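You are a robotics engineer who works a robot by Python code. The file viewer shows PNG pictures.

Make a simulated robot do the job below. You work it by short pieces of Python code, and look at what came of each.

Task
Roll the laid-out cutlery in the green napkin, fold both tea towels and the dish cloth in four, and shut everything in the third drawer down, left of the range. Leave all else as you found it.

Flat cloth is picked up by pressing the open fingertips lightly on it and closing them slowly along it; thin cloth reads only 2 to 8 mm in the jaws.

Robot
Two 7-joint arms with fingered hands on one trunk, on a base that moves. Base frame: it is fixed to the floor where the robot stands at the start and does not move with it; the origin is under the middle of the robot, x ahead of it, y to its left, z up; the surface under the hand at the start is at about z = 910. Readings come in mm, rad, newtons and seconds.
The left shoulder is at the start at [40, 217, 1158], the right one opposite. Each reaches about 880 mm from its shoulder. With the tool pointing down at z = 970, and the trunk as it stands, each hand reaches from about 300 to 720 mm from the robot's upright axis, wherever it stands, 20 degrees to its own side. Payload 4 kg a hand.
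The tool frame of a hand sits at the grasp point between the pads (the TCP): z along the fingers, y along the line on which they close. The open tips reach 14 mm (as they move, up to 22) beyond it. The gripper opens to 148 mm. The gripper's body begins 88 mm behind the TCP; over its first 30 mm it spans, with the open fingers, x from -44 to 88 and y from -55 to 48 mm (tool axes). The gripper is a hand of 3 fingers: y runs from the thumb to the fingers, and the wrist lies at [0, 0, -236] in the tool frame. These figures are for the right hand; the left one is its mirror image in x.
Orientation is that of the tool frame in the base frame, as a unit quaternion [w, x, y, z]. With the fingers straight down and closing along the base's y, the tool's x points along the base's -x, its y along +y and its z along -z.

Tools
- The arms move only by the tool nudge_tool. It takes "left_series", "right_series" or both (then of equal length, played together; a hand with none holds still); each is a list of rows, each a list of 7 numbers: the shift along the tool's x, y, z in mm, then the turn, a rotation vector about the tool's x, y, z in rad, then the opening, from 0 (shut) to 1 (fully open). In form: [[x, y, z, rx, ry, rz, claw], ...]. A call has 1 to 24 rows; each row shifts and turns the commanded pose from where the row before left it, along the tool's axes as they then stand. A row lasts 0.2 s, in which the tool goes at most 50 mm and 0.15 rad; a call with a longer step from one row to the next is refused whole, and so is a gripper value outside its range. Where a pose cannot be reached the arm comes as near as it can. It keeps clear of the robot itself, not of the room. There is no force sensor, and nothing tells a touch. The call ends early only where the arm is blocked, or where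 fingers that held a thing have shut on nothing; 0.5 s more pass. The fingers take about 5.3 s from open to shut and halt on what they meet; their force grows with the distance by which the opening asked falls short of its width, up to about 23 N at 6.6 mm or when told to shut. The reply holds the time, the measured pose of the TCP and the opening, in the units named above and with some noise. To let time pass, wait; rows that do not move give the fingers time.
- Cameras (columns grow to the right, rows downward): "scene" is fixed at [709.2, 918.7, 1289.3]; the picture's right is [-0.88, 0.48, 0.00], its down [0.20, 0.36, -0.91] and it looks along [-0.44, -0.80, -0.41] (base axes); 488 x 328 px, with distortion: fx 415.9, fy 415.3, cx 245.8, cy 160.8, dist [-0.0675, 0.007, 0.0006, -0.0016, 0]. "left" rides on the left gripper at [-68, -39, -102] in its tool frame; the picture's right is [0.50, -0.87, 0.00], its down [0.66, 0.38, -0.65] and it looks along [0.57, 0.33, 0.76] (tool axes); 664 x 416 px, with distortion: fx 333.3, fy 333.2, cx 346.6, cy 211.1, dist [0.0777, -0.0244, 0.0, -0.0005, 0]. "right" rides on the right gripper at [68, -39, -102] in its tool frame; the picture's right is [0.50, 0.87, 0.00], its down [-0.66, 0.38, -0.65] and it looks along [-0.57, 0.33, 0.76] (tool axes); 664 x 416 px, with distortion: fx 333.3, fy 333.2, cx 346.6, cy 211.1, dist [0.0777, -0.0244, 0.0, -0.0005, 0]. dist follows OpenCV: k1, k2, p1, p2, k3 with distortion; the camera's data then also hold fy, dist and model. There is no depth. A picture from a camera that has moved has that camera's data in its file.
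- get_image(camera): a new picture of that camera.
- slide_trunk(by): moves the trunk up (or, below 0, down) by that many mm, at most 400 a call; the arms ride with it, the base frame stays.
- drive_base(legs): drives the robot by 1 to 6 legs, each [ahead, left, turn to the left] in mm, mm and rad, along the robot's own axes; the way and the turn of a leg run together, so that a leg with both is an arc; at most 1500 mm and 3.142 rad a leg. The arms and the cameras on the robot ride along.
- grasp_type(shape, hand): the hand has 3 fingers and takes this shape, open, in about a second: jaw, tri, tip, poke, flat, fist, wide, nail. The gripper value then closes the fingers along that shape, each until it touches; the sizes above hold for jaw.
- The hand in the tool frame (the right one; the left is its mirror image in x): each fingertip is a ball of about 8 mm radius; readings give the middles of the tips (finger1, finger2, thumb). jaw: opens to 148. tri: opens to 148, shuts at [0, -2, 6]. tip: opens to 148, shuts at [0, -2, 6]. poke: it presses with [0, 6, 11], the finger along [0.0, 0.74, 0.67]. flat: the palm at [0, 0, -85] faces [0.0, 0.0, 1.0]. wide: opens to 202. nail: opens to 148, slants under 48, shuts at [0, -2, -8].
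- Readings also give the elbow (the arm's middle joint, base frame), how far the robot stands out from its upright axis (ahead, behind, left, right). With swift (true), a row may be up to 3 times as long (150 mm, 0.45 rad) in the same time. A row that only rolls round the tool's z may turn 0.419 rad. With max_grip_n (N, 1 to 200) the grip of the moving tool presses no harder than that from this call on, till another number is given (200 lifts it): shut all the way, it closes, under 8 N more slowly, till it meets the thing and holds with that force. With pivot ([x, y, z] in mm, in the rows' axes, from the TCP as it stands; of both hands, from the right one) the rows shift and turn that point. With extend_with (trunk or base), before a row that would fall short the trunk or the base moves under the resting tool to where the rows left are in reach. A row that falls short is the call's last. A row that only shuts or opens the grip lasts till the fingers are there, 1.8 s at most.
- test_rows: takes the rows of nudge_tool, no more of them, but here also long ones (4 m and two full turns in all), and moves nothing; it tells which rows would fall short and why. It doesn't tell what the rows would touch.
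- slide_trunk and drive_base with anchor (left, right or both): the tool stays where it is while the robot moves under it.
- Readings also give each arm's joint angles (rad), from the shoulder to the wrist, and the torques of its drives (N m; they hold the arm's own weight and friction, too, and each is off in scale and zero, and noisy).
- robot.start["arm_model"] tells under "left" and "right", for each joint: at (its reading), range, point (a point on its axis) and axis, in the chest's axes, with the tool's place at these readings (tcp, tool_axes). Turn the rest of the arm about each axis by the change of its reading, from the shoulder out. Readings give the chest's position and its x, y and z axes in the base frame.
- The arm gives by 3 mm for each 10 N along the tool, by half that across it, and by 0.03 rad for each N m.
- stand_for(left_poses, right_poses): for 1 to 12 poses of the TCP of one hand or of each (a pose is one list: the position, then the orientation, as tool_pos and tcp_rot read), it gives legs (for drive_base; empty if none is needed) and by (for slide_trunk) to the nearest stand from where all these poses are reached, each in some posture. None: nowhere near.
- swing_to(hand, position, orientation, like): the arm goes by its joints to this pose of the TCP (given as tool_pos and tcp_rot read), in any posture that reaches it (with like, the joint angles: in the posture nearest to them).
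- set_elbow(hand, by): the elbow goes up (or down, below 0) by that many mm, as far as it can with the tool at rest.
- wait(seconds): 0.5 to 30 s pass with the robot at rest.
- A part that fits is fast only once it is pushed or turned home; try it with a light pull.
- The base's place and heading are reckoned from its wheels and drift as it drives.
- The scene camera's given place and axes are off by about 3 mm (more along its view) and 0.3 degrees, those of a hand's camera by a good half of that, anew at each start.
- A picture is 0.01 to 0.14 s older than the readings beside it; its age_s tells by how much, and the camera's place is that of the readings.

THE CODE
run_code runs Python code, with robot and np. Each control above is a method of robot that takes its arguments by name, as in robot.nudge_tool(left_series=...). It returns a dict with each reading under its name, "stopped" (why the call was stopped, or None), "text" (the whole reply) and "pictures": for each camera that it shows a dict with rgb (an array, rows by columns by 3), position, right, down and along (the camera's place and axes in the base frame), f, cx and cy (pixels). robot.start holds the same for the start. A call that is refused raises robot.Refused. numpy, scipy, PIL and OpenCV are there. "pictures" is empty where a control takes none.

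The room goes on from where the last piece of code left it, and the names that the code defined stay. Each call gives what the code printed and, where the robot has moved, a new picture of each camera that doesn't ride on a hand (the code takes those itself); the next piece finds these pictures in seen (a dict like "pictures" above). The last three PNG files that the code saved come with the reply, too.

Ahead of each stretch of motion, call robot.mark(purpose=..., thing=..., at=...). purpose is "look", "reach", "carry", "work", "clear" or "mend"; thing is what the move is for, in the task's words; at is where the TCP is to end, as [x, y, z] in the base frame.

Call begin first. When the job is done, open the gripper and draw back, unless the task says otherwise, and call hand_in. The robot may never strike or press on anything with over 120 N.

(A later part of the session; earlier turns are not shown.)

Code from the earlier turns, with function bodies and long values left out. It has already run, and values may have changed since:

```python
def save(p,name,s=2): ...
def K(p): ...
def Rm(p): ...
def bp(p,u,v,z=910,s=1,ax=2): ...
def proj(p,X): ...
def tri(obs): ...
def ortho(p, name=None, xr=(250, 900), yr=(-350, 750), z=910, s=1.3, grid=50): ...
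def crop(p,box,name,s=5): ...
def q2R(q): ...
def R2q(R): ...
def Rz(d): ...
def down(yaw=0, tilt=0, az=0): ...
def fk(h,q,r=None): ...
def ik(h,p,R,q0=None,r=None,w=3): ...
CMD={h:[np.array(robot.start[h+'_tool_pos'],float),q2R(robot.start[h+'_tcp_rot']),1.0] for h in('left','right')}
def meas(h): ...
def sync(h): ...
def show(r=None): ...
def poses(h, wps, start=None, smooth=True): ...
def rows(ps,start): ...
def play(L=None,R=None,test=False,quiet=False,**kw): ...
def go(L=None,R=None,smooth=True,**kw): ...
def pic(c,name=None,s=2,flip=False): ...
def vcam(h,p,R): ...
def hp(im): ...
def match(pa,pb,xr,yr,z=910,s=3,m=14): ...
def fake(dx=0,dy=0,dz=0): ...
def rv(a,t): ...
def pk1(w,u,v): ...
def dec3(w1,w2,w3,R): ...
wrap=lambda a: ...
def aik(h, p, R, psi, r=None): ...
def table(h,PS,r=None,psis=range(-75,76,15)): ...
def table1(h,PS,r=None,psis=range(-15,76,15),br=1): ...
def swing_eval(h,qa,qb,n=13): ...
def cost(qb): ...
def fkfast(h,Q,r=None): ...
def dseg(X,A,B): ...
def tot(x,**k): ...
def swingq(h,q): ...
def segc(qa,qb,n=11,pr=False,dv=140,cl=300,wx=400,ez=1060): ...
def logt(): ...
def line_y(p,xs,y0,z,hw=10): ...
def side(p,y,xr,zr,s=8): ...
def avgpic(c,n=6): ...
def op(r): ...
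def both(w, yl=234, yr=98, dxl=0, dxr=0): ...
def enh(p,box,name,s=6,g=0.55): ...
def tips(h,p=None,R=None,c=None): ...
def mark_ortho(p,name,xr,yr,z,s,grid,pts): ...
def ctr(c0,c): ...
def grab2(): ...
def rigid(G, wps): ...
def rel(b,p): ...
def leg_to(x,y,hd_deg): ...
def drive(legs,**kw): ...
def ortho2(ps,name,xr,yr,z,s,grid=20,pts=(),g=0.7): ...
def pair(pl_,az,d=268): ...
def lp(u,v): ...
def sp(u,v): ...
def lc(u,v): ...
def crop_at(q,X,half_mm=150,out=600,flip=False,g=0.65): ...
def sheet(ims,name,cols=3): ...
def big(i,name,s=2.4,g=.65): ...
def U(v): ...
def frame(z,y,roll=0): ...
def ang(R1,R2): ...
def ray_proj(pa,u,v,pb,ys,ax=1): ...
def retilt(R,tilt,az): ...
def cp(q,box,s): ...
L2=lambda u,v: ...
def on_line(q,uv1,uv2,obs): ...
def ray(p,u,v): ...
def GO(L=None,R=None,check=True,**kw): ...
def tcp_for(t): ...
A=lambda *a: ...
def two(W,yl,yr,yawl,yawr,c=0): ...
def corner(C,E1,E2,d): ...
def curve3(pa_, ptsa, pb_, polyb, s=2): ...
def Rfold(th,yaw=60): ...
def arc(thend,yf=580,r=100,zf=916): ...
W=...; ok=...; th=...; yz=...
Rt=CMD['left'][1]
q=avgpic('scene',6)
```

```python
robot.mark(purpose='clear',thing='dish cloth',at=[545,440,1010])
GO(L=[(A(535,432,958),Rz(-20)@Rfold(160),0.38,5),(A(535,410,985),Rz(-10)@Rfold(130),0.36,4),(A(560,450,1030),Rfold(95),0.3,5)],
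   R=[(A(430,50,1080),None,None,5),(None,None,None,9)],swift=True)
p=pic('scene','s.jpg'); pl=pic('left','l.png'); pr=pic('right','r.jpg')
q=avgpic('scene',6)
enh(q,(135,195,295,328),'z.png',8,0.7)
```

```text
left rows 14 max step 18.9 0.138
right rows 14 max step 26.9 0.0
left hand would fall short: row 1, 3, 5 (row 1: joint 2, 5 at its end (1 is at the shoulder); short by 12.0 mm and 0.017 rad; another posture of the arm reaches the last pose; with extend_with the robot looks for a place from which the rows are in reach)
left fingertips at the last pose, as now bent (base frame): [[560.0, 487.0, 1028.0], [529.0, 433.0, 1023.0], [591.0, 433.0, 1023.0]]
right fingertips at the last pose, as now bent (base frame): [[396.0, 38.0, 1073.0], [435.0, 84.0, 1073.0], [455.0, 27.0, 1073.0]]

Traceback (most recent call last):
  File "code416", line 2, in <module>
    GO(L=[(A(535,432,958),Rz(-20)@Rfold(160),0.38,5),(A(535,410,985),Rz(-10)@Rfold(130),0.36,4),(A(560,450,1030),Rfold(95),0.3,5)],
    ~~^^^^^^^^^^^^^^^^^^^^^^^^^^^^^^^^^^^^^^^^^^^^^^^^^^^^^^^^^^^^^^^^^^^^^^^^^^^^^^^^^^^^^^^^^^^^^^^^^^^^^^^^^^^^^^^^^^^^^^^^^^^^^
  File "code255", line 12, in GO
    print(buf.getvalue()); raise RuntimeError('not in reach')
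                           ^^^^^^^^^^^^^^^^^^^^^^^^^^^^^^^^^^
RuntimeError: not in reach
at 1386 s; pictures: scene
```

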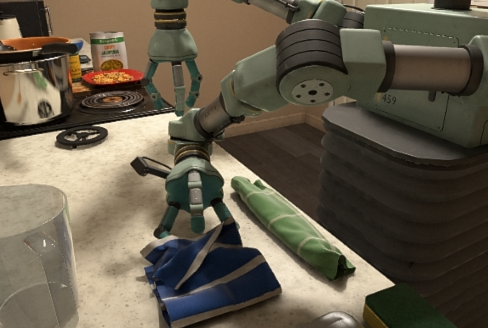

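```python
for th1,yz in ((152,-24),(145,-22),(140,-20),(135,-20)):
    L_=[(A(538,436,952),Rz(yz)@Rfold(th1),0.38,5),(A(538,415,985),Rz(-12)@Rfold(122),0.36,4),(A(560,450,1030),Rfold(95),0.3,5)]
    R_=[(A(430,50,1080),None,None,5),(None,None,None,9)]
    rt=go(L=L_,R=R_,test=True,swift=True)
    if 'every row' in rt['text']: break
print(th1,yz, tips('left',L_[0][0],L_[0][1],0.38))
GO(L=L_,R=R_,swift=True)
p=pic('scene','s.jpg'); pl=pic('left','l.png'); pr=pic('right','r.jpg')
q=avgpic('scene',6)
enh(q,(135,195,295,328),'z.png',8,0.7)
```

```text
left rows 14 max step 16.9 0.141
right rows 14 max step 26.9 0.0
every row is in reach
left fingertips at the last pose, as now bent (base frame): [[560.0, 487.0, 1028.0], [529.0, 433.0, 1023.0], [591.0, 433.0, 1023.0]]
right fingertips at the last pose, as now bent (base frame): [[396.0, 38.0, 1073.0], [435.0, 84.0, 1073.0], [455.0, 27.0, 1073.0]]
152 -24 [[508.13 445.82 933.24]
 [547.05 456.33 981.07]
 [565.28 420.37 933.24]]
L [ 560.   450.2 1030.8] err [0.  0.2 0.8] [-0.1  0.   0.1] w 46.1 q [ 1.75  0.14 -1.52  1.2  -2.27  2.23 -0.25] elb [399.0, 660.0, 1226.0]
R [ 428.3   49.7 1079.1] err [-1.7 -0.3 -0.9] [ 0.1 -0.3 -0.2] w 51.6 q [ 2.38  1.06 -2.15  1.84 -1.83  1.97  0.73] elb [188.0, -101.0, 1293.0]
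t 1389.0 stopped None base [-0.0, 426.1, 0.001] chest [4.3, 420.4, 1157.7]
at 1389 s; pictures: scene, l.png, z.png
```

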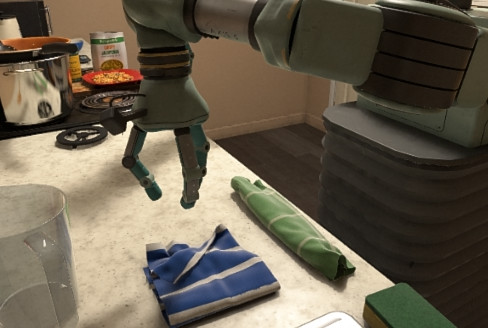

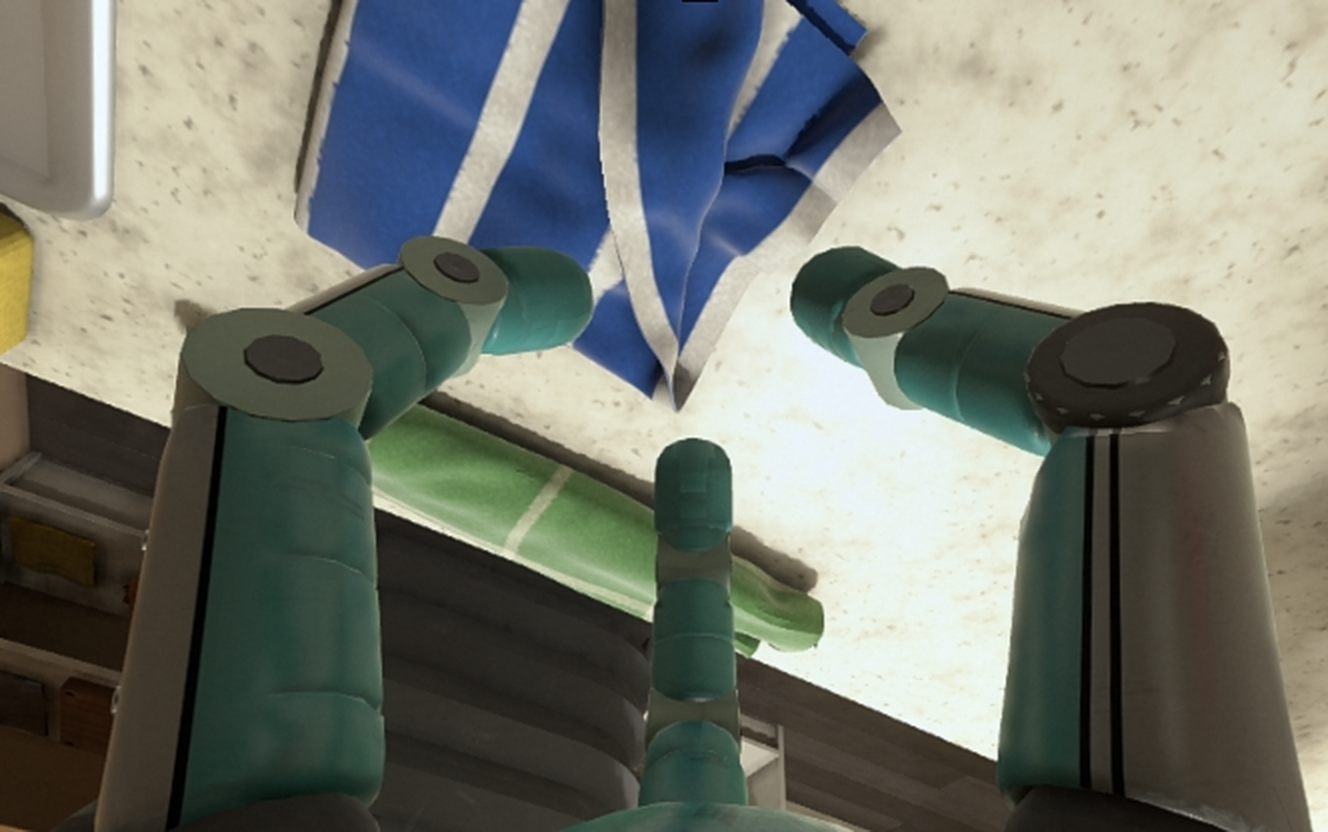

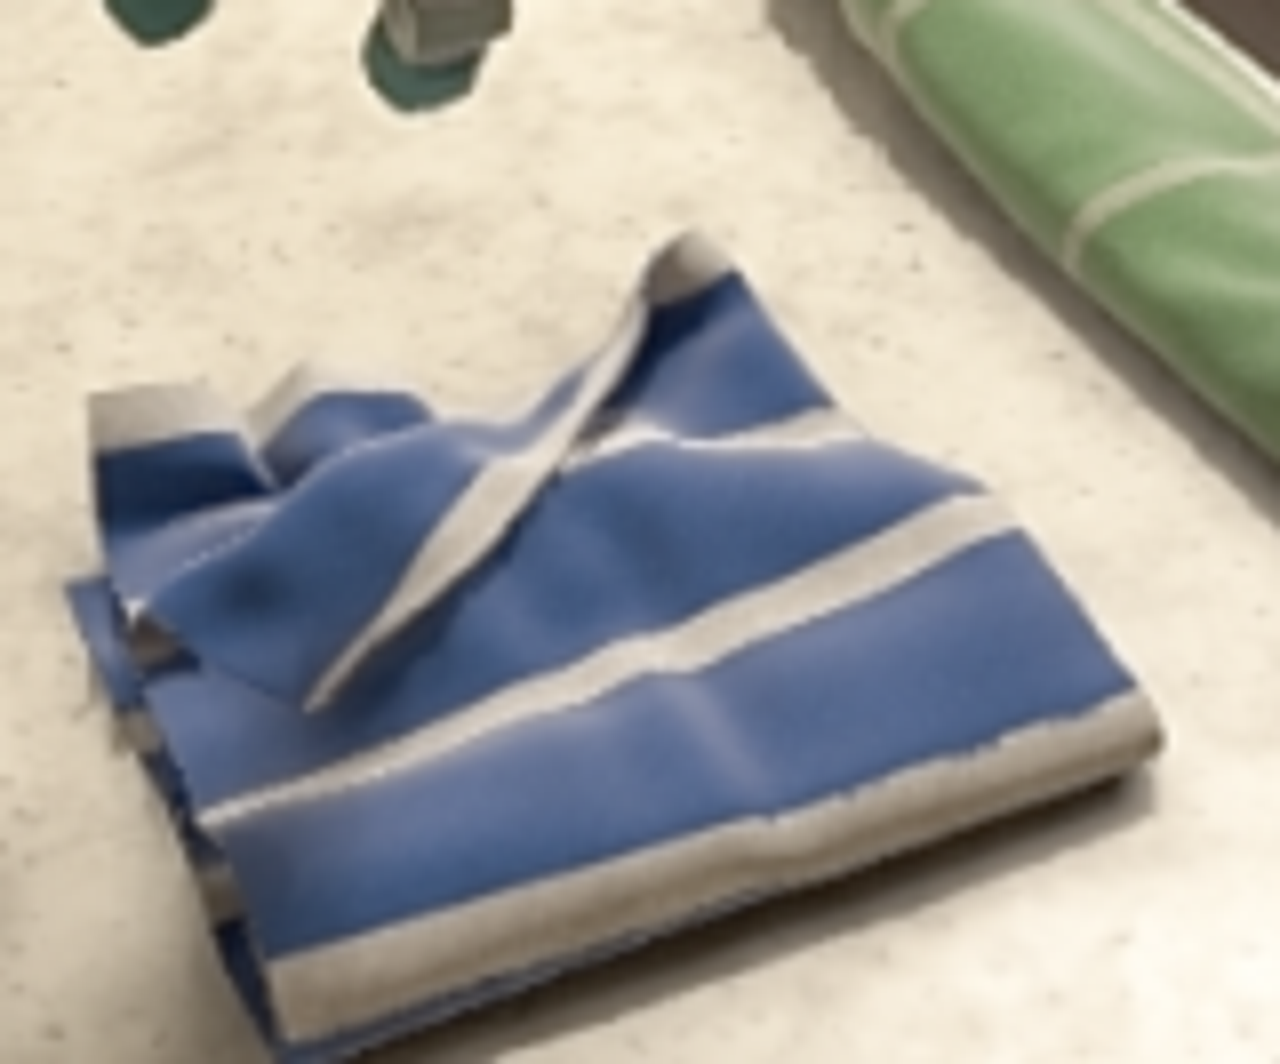

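```python
c=cp(q,(135,195),8)
print('inner corner',tri([c(88,395),(pl,901,130,2)]))
print('near top',tri([c(688,232),(pl,679,410,2)]))
print('lower far corner',tri([c(66,582),(pl,867,35,2)]), bp(pl,867,35,914,2))
print('fold near',tri([c(1163,745),(pl,297,222,2)]))
for z in (925,935,945,955): print(z, bp(*c(305,712)[:3],z), bp(*c(130,610)[:3],z))
def c1(u,v): return c(u,v)[1:3]
poly=[c1(*a) for a in [(305,712),(400,632),(480,562),(560,478),(610,400),(645,330)]]
for (u,v) in [(603,2),(601,70),(600,130),(608,200),(622,275),(650,340)]:
    best=None
    for i in range(len(poly)-1):
        for t in np.linspace(0,1,20):
            a=np.array(poly[i])*(1-t)+np.array(poly[i+1])*t
            X,e=tri([(q,a[0],a[1],1),(pl,u,v,2)])
            if best is None or e[0]<best[1]: best=(X,e[0],i+t)
    print((u,v),best)
```

```text
inner corner (array([599.85, 416.97, 933.27]), [2.9, 2.9])
near top (array([479.27, 419.52, 931.29]), [1.6, 1.6])
lower far corner (array([611.57, 434.66, 908.27]), [2.6, 2.6]) [614.51 435.35 914.  ]
fold near (array([465.26, 569.2 , 912.98]), [0.8, 0.8])
925 [588.85 506.7  925.  ] [605.99 468.62 925.  ]
935 [592.15 518.01 935.  ] [608.83 480.98 935.  ]
945 [595.46 529.32 945.  ] [611.66 493.33 945.  ]
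955 [598.76 540.63 955.  ] [614.49 505.69 955.  ]
(603, 2) (array([585.01, 502.68, 922.97]), 0.0, np.float64(0.15789473684210525))
(601, 70) (array([570.35, 496.29, 924.58]), 0.1, np.float64(0.894736842105263))
(600, 130) (array([556.5 , 489.81, 925.81]), 0.2, np.float64(1.631578947368421))
(608, 200) (array([538.82, 478.85, 926.34]), 0.0, np.float64(2.526315789473684))
(622, 275) (array([518.84, 463.79, 928.38]), 0.1, np.float64(3.6315789473684212))
(650, 340) (array([500.61, 443.49, 927.23]), 0.0, np.float64(4.7368421052631575))
at 1389 s; pictures: none, as the robot has not moved
```

```python
robot.mark(purpose='mend',thing='dish cloth',at=[545,440,950])
Rp=down(60,25,270); cl=0.5
T=tips('left',A(0,0,0),Rp,cl); lo=T[np.argmin(T[:,2])]; print(T)
def at(x,y,z): return A(x,y,z)-lo
GO(L=[(at(527,497,950),Rp,cl,6),(at(527,495,927.5),Rp,cl,3),(at(545,470,927.5),Rp,cl,5)],swift=True)
pl=pic('left','l.png')
q=avgpic('scene',6)
enh(q,(135,195,295,328),'z.png',8,0.7)
```

```text
[[-38.97 -22.93   4.07]
 [ -0.    38.25 -24.46]
 [ 38.97 -22.93   4.07]]
L [545.1 431.5 952.7] err [ 0.1  -0.25  0.74] [ 0.3  0.  -0. ] w 72.7 q [ 1.32  0.37 -1.11  1.51 -2.22  1.86 -0.04] elb [382.0, 745.0, 1085.0]
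R [ 428.4   49.3 1078.9] err [-1.6 -0.7 -1.1] [ 0.1 -0.3 -0.2] w 51.6 q [ 2.38  1.06 -2.15  1.84 -1.83  1.97  0.73] elb [188.0, -101.0, 1293.0]
t 1392.2 stopped None base [-0.0, 426.0, 0.001] chest [4.3, 420.2, 1157.5]
at 1392 s; pictures: scene, l.png, z.png
```

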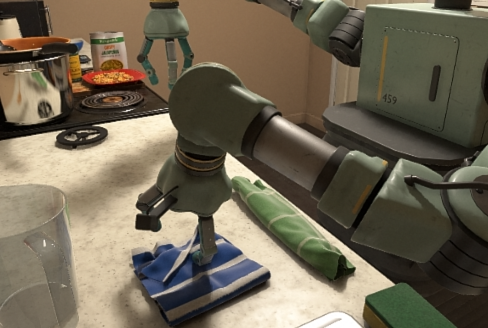

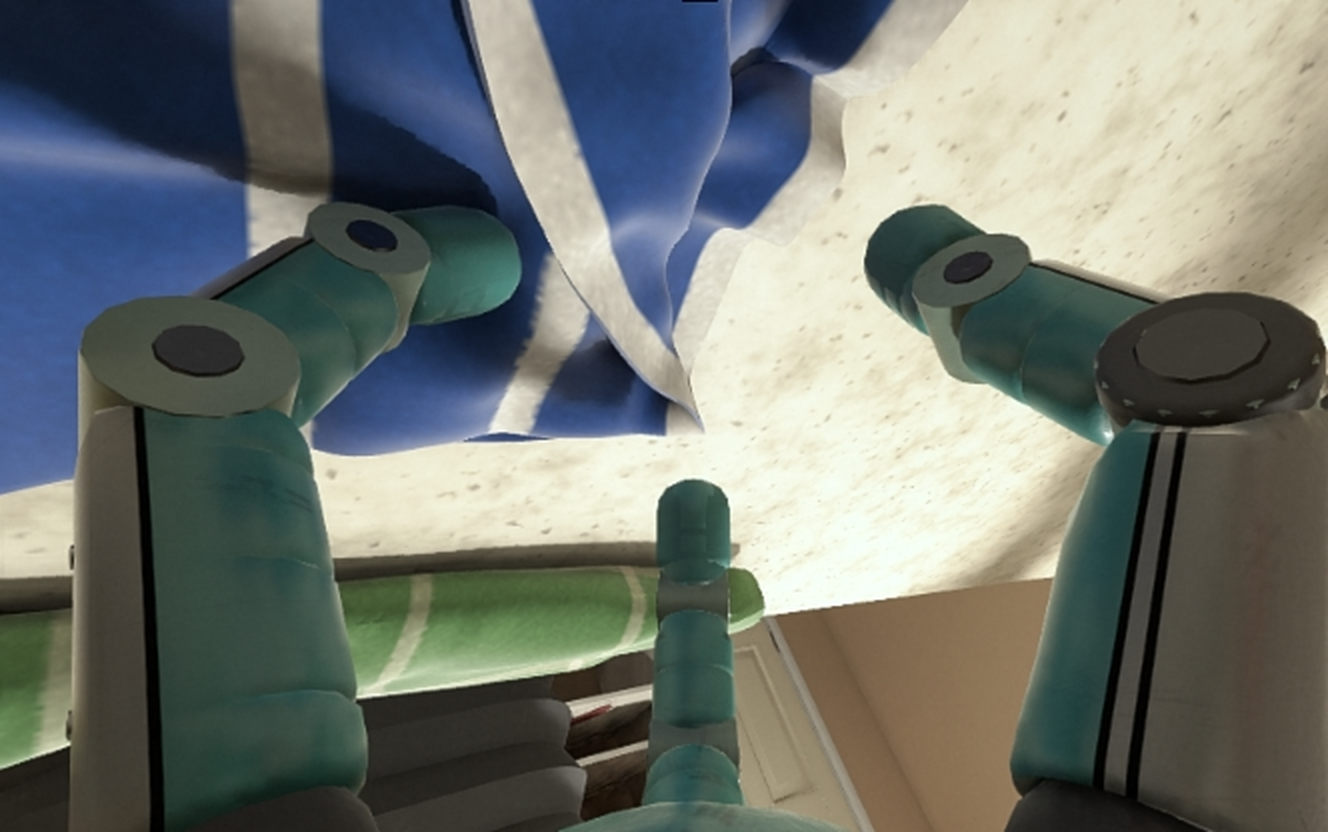

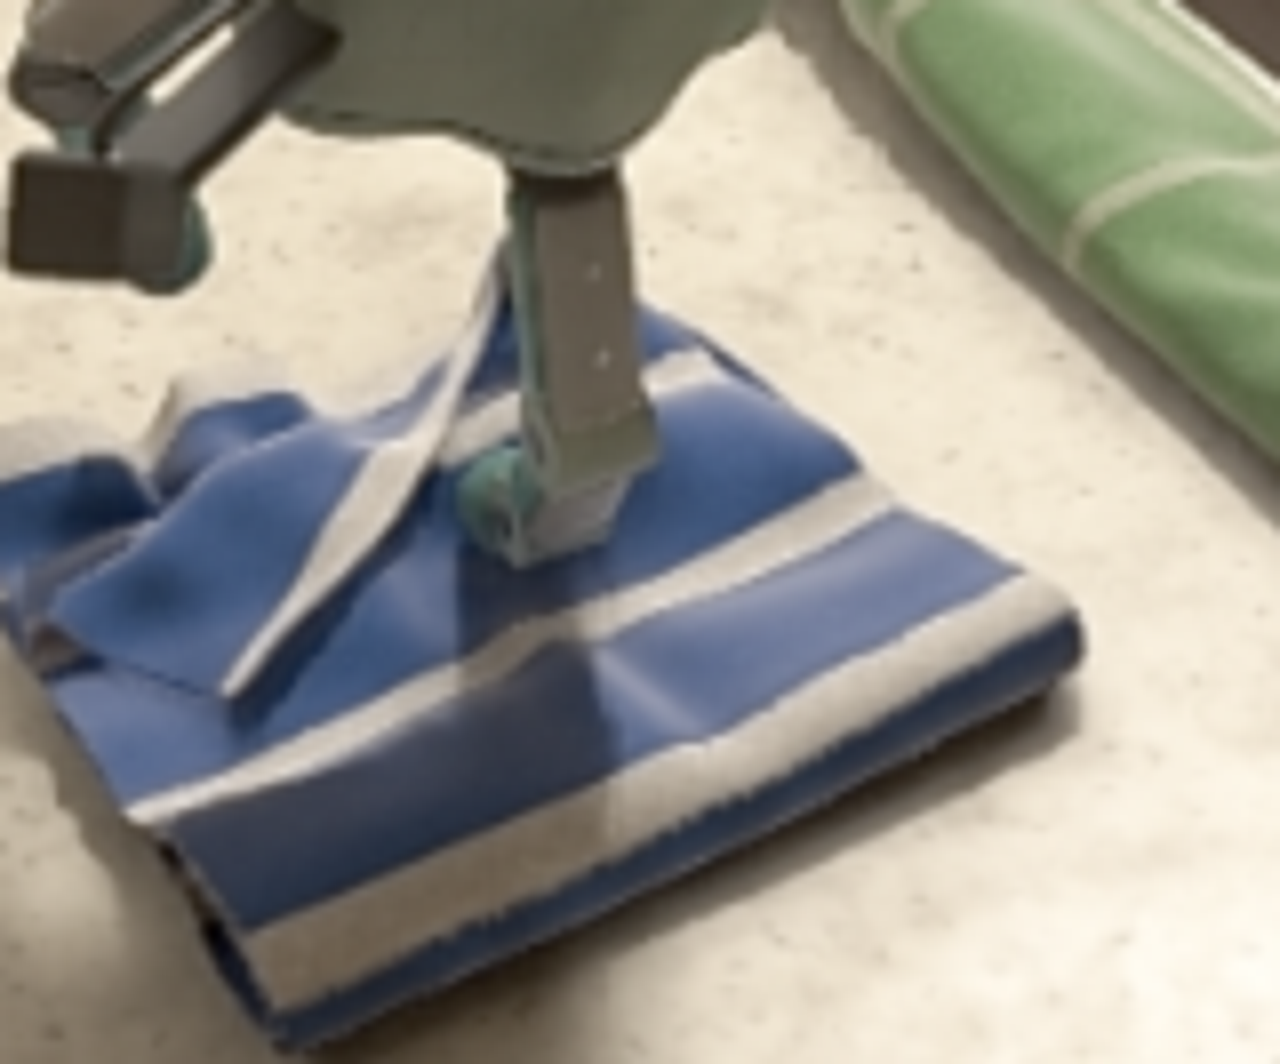

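```python
c=cp(q,(135,195),8)
print('fold near',bp(*c(1083,665)[:3],915),'fold far',bp(*c(285,1050)[:3],915))
print('ear',bp(*c(228,698)[:3],925))
GO(L=[(at(524,505,927.5),Rp,cl,6),(at(524,505,933),Rp,cl,2)])
pl=pic('left','l.png')
q=avgpic('scene',6)
enh(q,(135,195,295,328),'z.png',8,0.7)
```

```text
fold near [466.63 547.49 915.  ] fold far [613.51 563.52 915.  ]
ear [598.68 497.56 925.  ]
L [524.1 466.8 958.2] err [0.1  0.05 0.74] [ 0.2 -0.   0.1] w 72.7 q [ 1.29  0.47 -1.07  1.65 -2.22  1.9  -0.03] elb [368.0, 781.0, 1079.0]
R [ 428.2   49.5 1079.1] err [-1.8 -0.5 -0.9] [ 0.1 -0.3 -0.2] w 51.6 q [ 2.38  1.06 -2.15  1.84 -1.83  1.97  0.73] elb [188.0, -101.0, 1292.0]
t 1394.1 stopped None base [-0.0, 426.0, 0.001] chest [4.0, 420.6, 1156.9]
at 1394 s; pictures: scene, l.png, z.png
```

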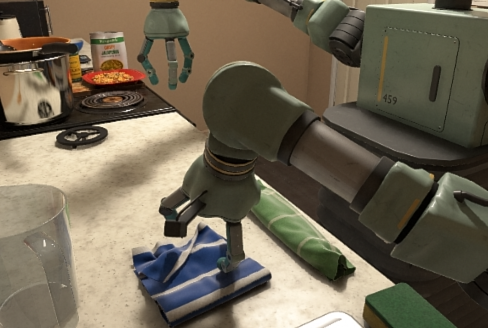

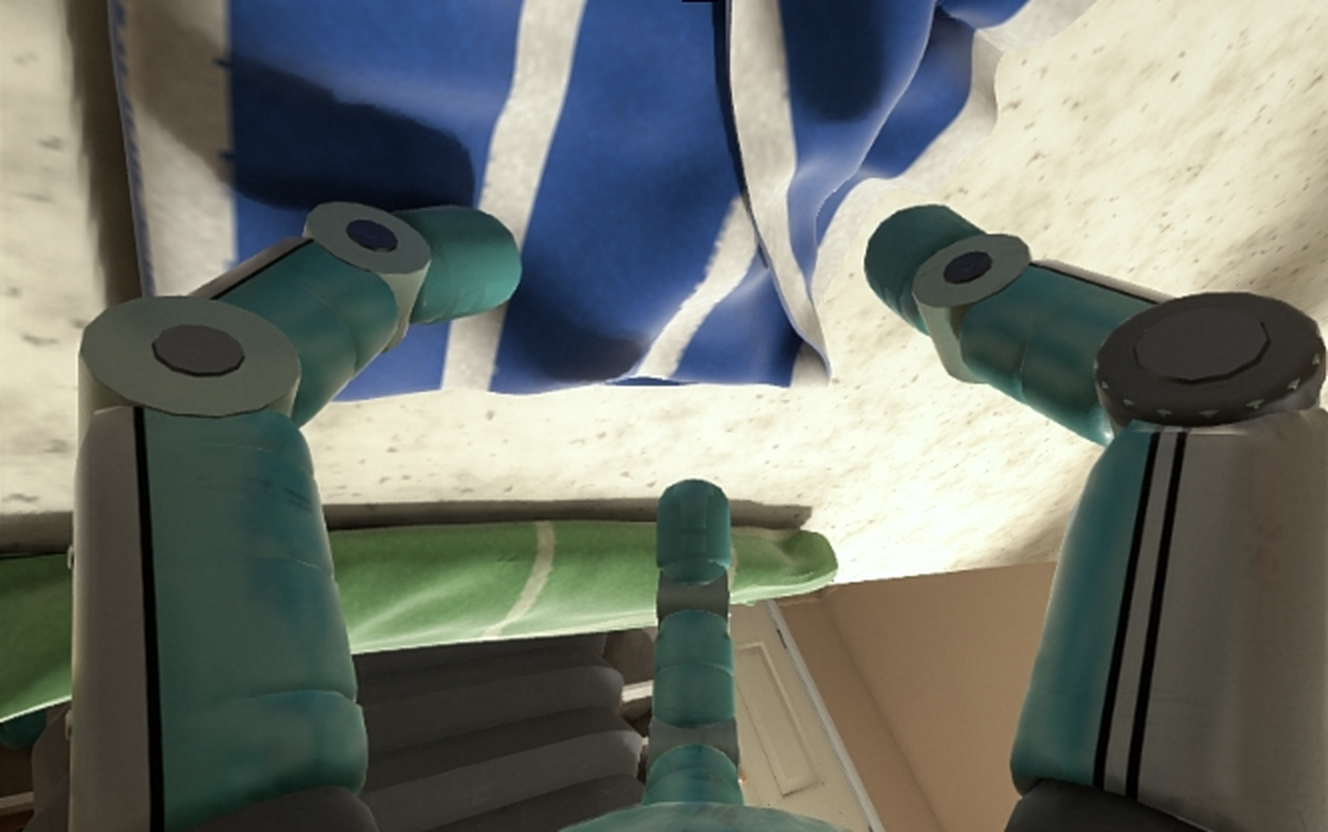

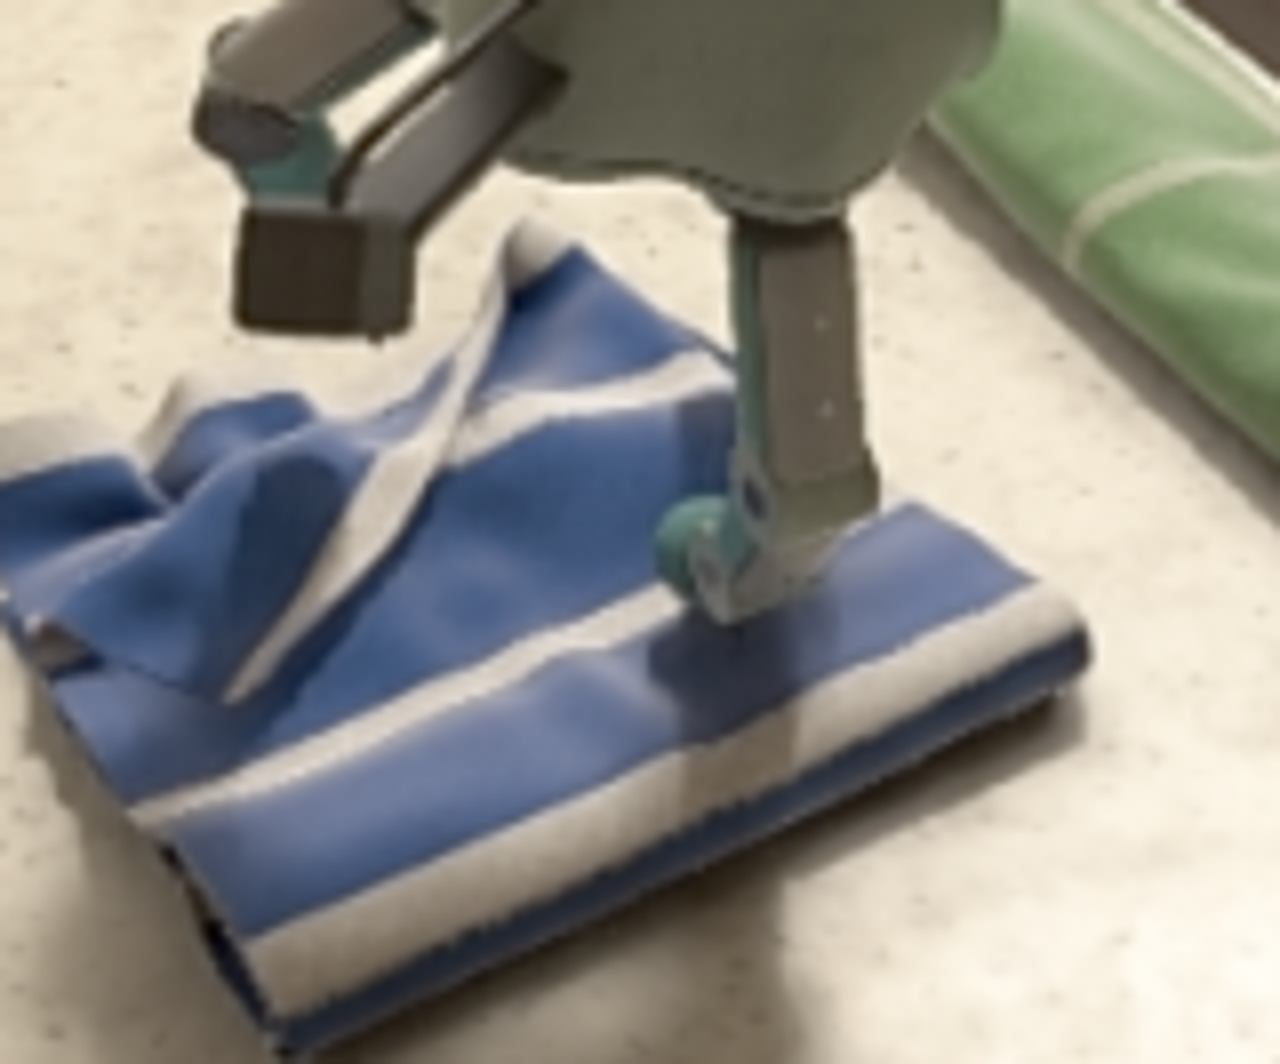

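```python
c=cp(q,(135,195),8)
print('near top',tri([c(525,222),(pl,830,375,2)]))
print('fold near',bp(*c(1090,668)[:3],915),'fold far',bp(*c(285,1050)[:3],915))
enh(q,(120,205,290,328),'z.png',8,0.7)
pr=pic('right','r.png')
ortho2([q],'o.png',(440,660),(380,600),920,4,grid=20)
```

```text
near top (array([481.8 , 342.96, 893.84]), [1.2, 1.2])
fold near [466.   548.72 915.  ] fold far [613.51 563.52 915.  ]
at 1394 s; pictures: z.png, r.png, o.png
```

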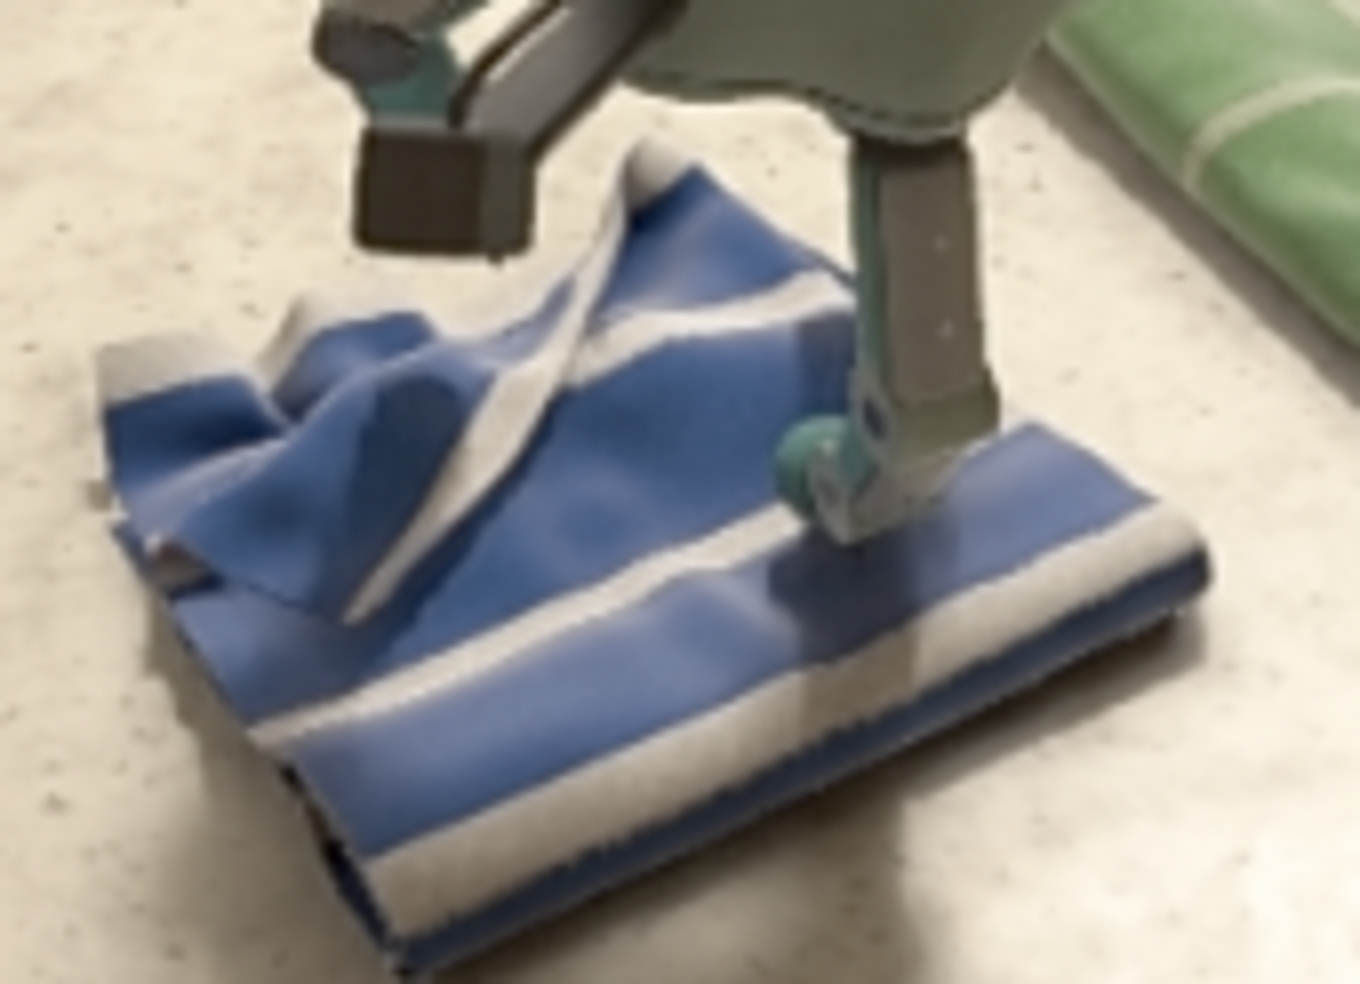

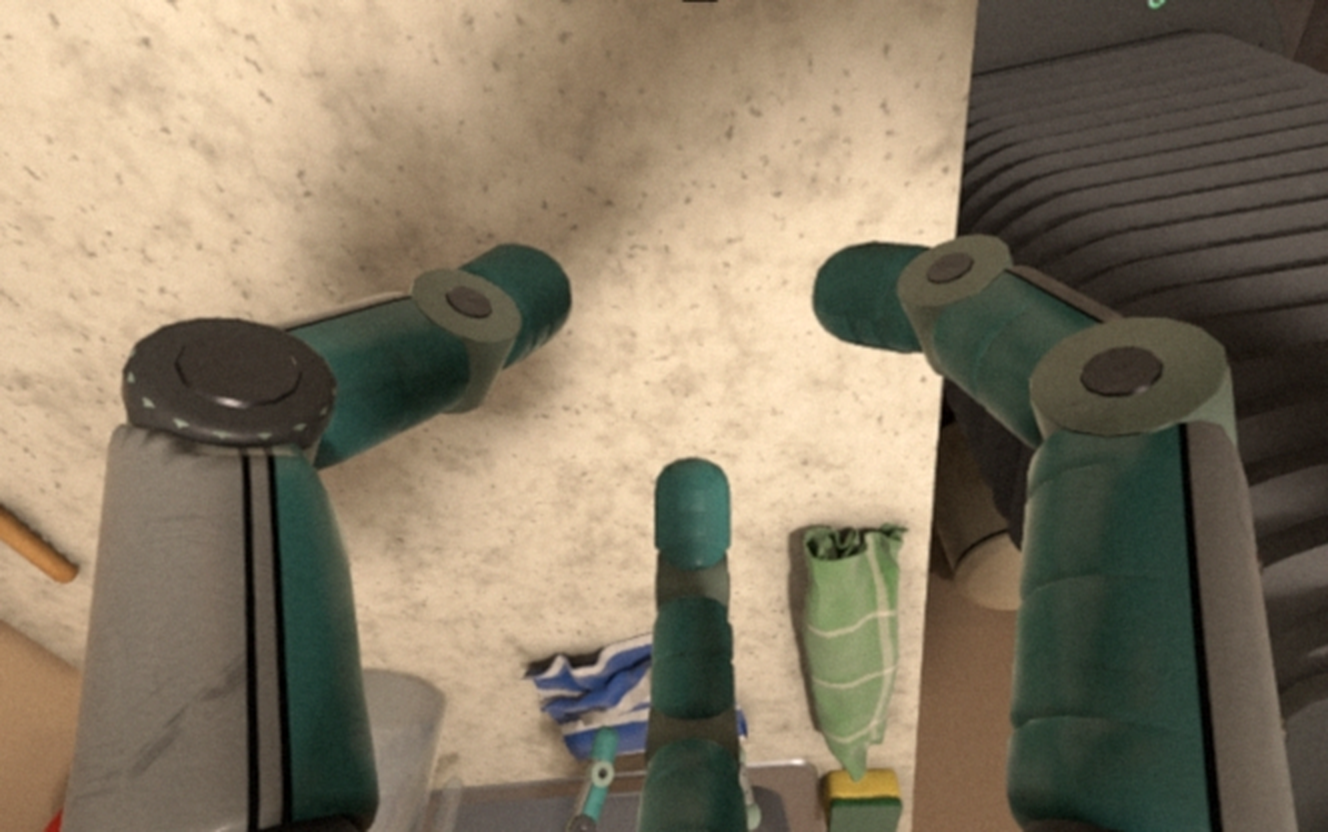

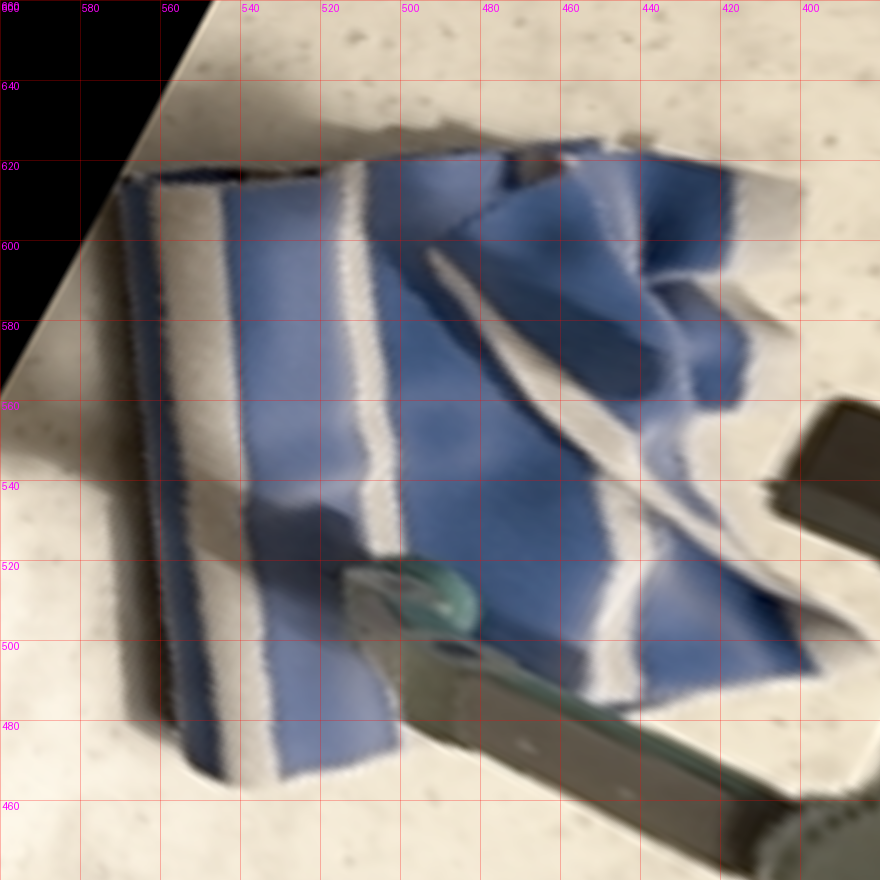

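```python
robot.mark(purpose='mend',thing='dish cloth',at=[570,485,930])
d_=A(0.37,-0.93,0); M0=A(557,521,0)
def spread(r,zab=921.0,zc=926.0,dz=0):
    cl=(r-8)/74; t=np.degrees(np.arcsin((zc-zab)/(1.5*r)))
    Rt=down(22,t,-68)
    T=tips('left',A(0,0,0),Rt,cl); i=np.argmax(T@d_); ab=np.delete(T,i,0).mean(0)
    pos=A(M0[0],M0[1],zab+dz)-ab
    return pos,Rt,cl
a=spread(25); print(tips('left',*a))
GO(L=[(*spread(25,dz=22),6),(*spread(25),4)],swift=True)
pl=pic('left','l.png')
q=avgpic('scene',6); enh(q,(120,205,290,328),'z.png',8,0.7)
```

```text
[[536.93 512.89 921.  ]
 [577.07 529.11 921.  ]
 [570.92 486.54 926.  ]]
L [561.5 510.4 929.4] err [0.16 0.14 0.79] [ 0.1 -0.1 -0. ] w 34.6 q [ 1.49  0.44 -1.41  1.5  -2.24  1.89 -0.73] elb [382.0, 766.0, 1136.0]
R [ 428.3   49.5 1079.1] err [-1.7 -0.5 -0.9] [ 0.1 -0.3 -0.2] w 51.6 q [ 2.39  1.06 -2.15  1.84 -1.83  1.97  0.73] elb [188.0, -101.0, 1292.0]
t 1396.6 stopped None base [-0.0, 426.1, 0.001] chest [4.2, 420.6, 1156.9]
at 1397 s; pictures: scene, l.png, z.png
```

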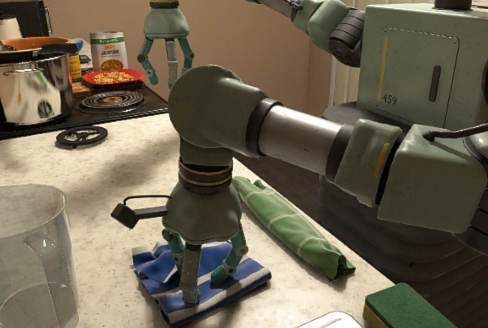

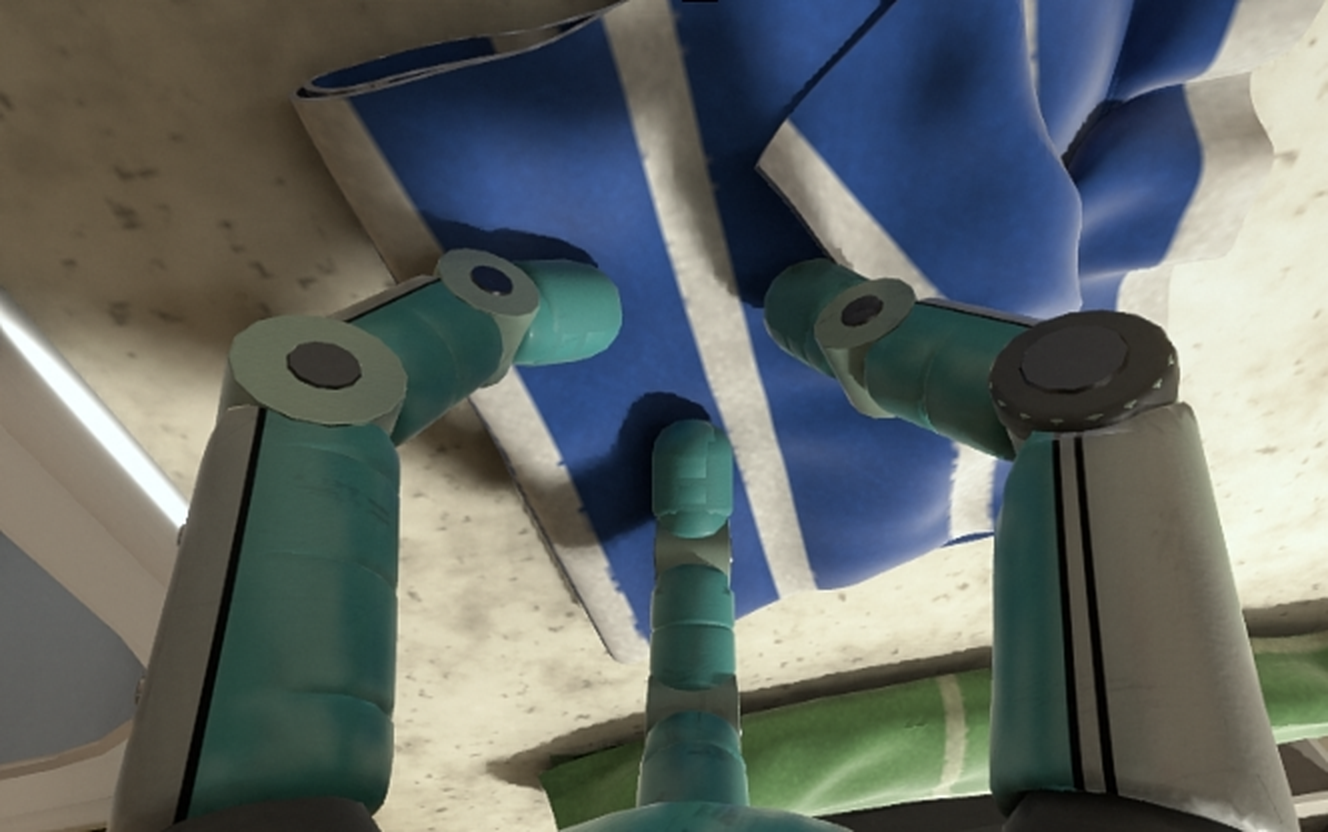

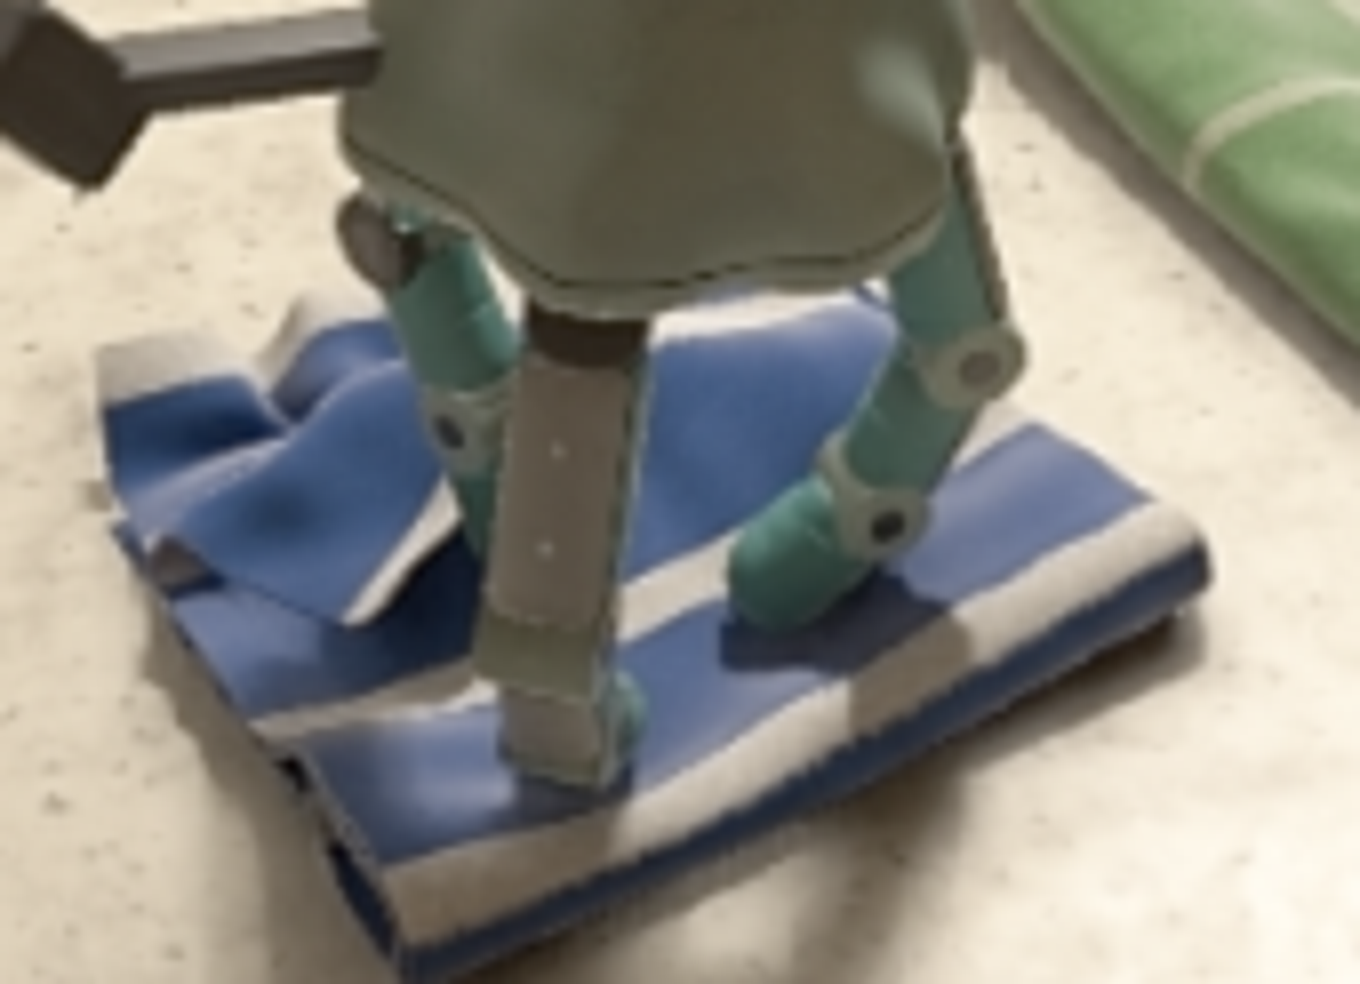

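```python
GO(L=[(*spread(25,919,922.5),2)]+[(*spread(r,919,923),2) for r in (31,37,43,49)],smooth=False)
pl=pic('left','l.png')
q=avgpic('scene',6); enh(q,(120,205,290,328),'z.png',8,0.7)
```

```text
L [566.1 498.9 927.1] err [0.06 0.28 0.78] [-0.  0.  0.] w 57.8 q [ 1.53  0.36 -1.48  1.41 -2.24  1.94 -0.77] elb [392.0, 738.0, 1146.0]
R [ 428.5   49.5 1079. ] err [-1.5 -0.5 -1. ] [ 0.1 -0.3 -0.2] w 51.6 q [ 2.38  1.06 -2.15  1.84 -1.83  1.97  0.73] elb [188.0, -101.0, 1292.0]
t 1399.4 stopped None base [-0.0, 426.1, 0.001] chest [4.2, 420.4, 1156.9]
at 1400 s; pictures: scene, l.png, z.png
```

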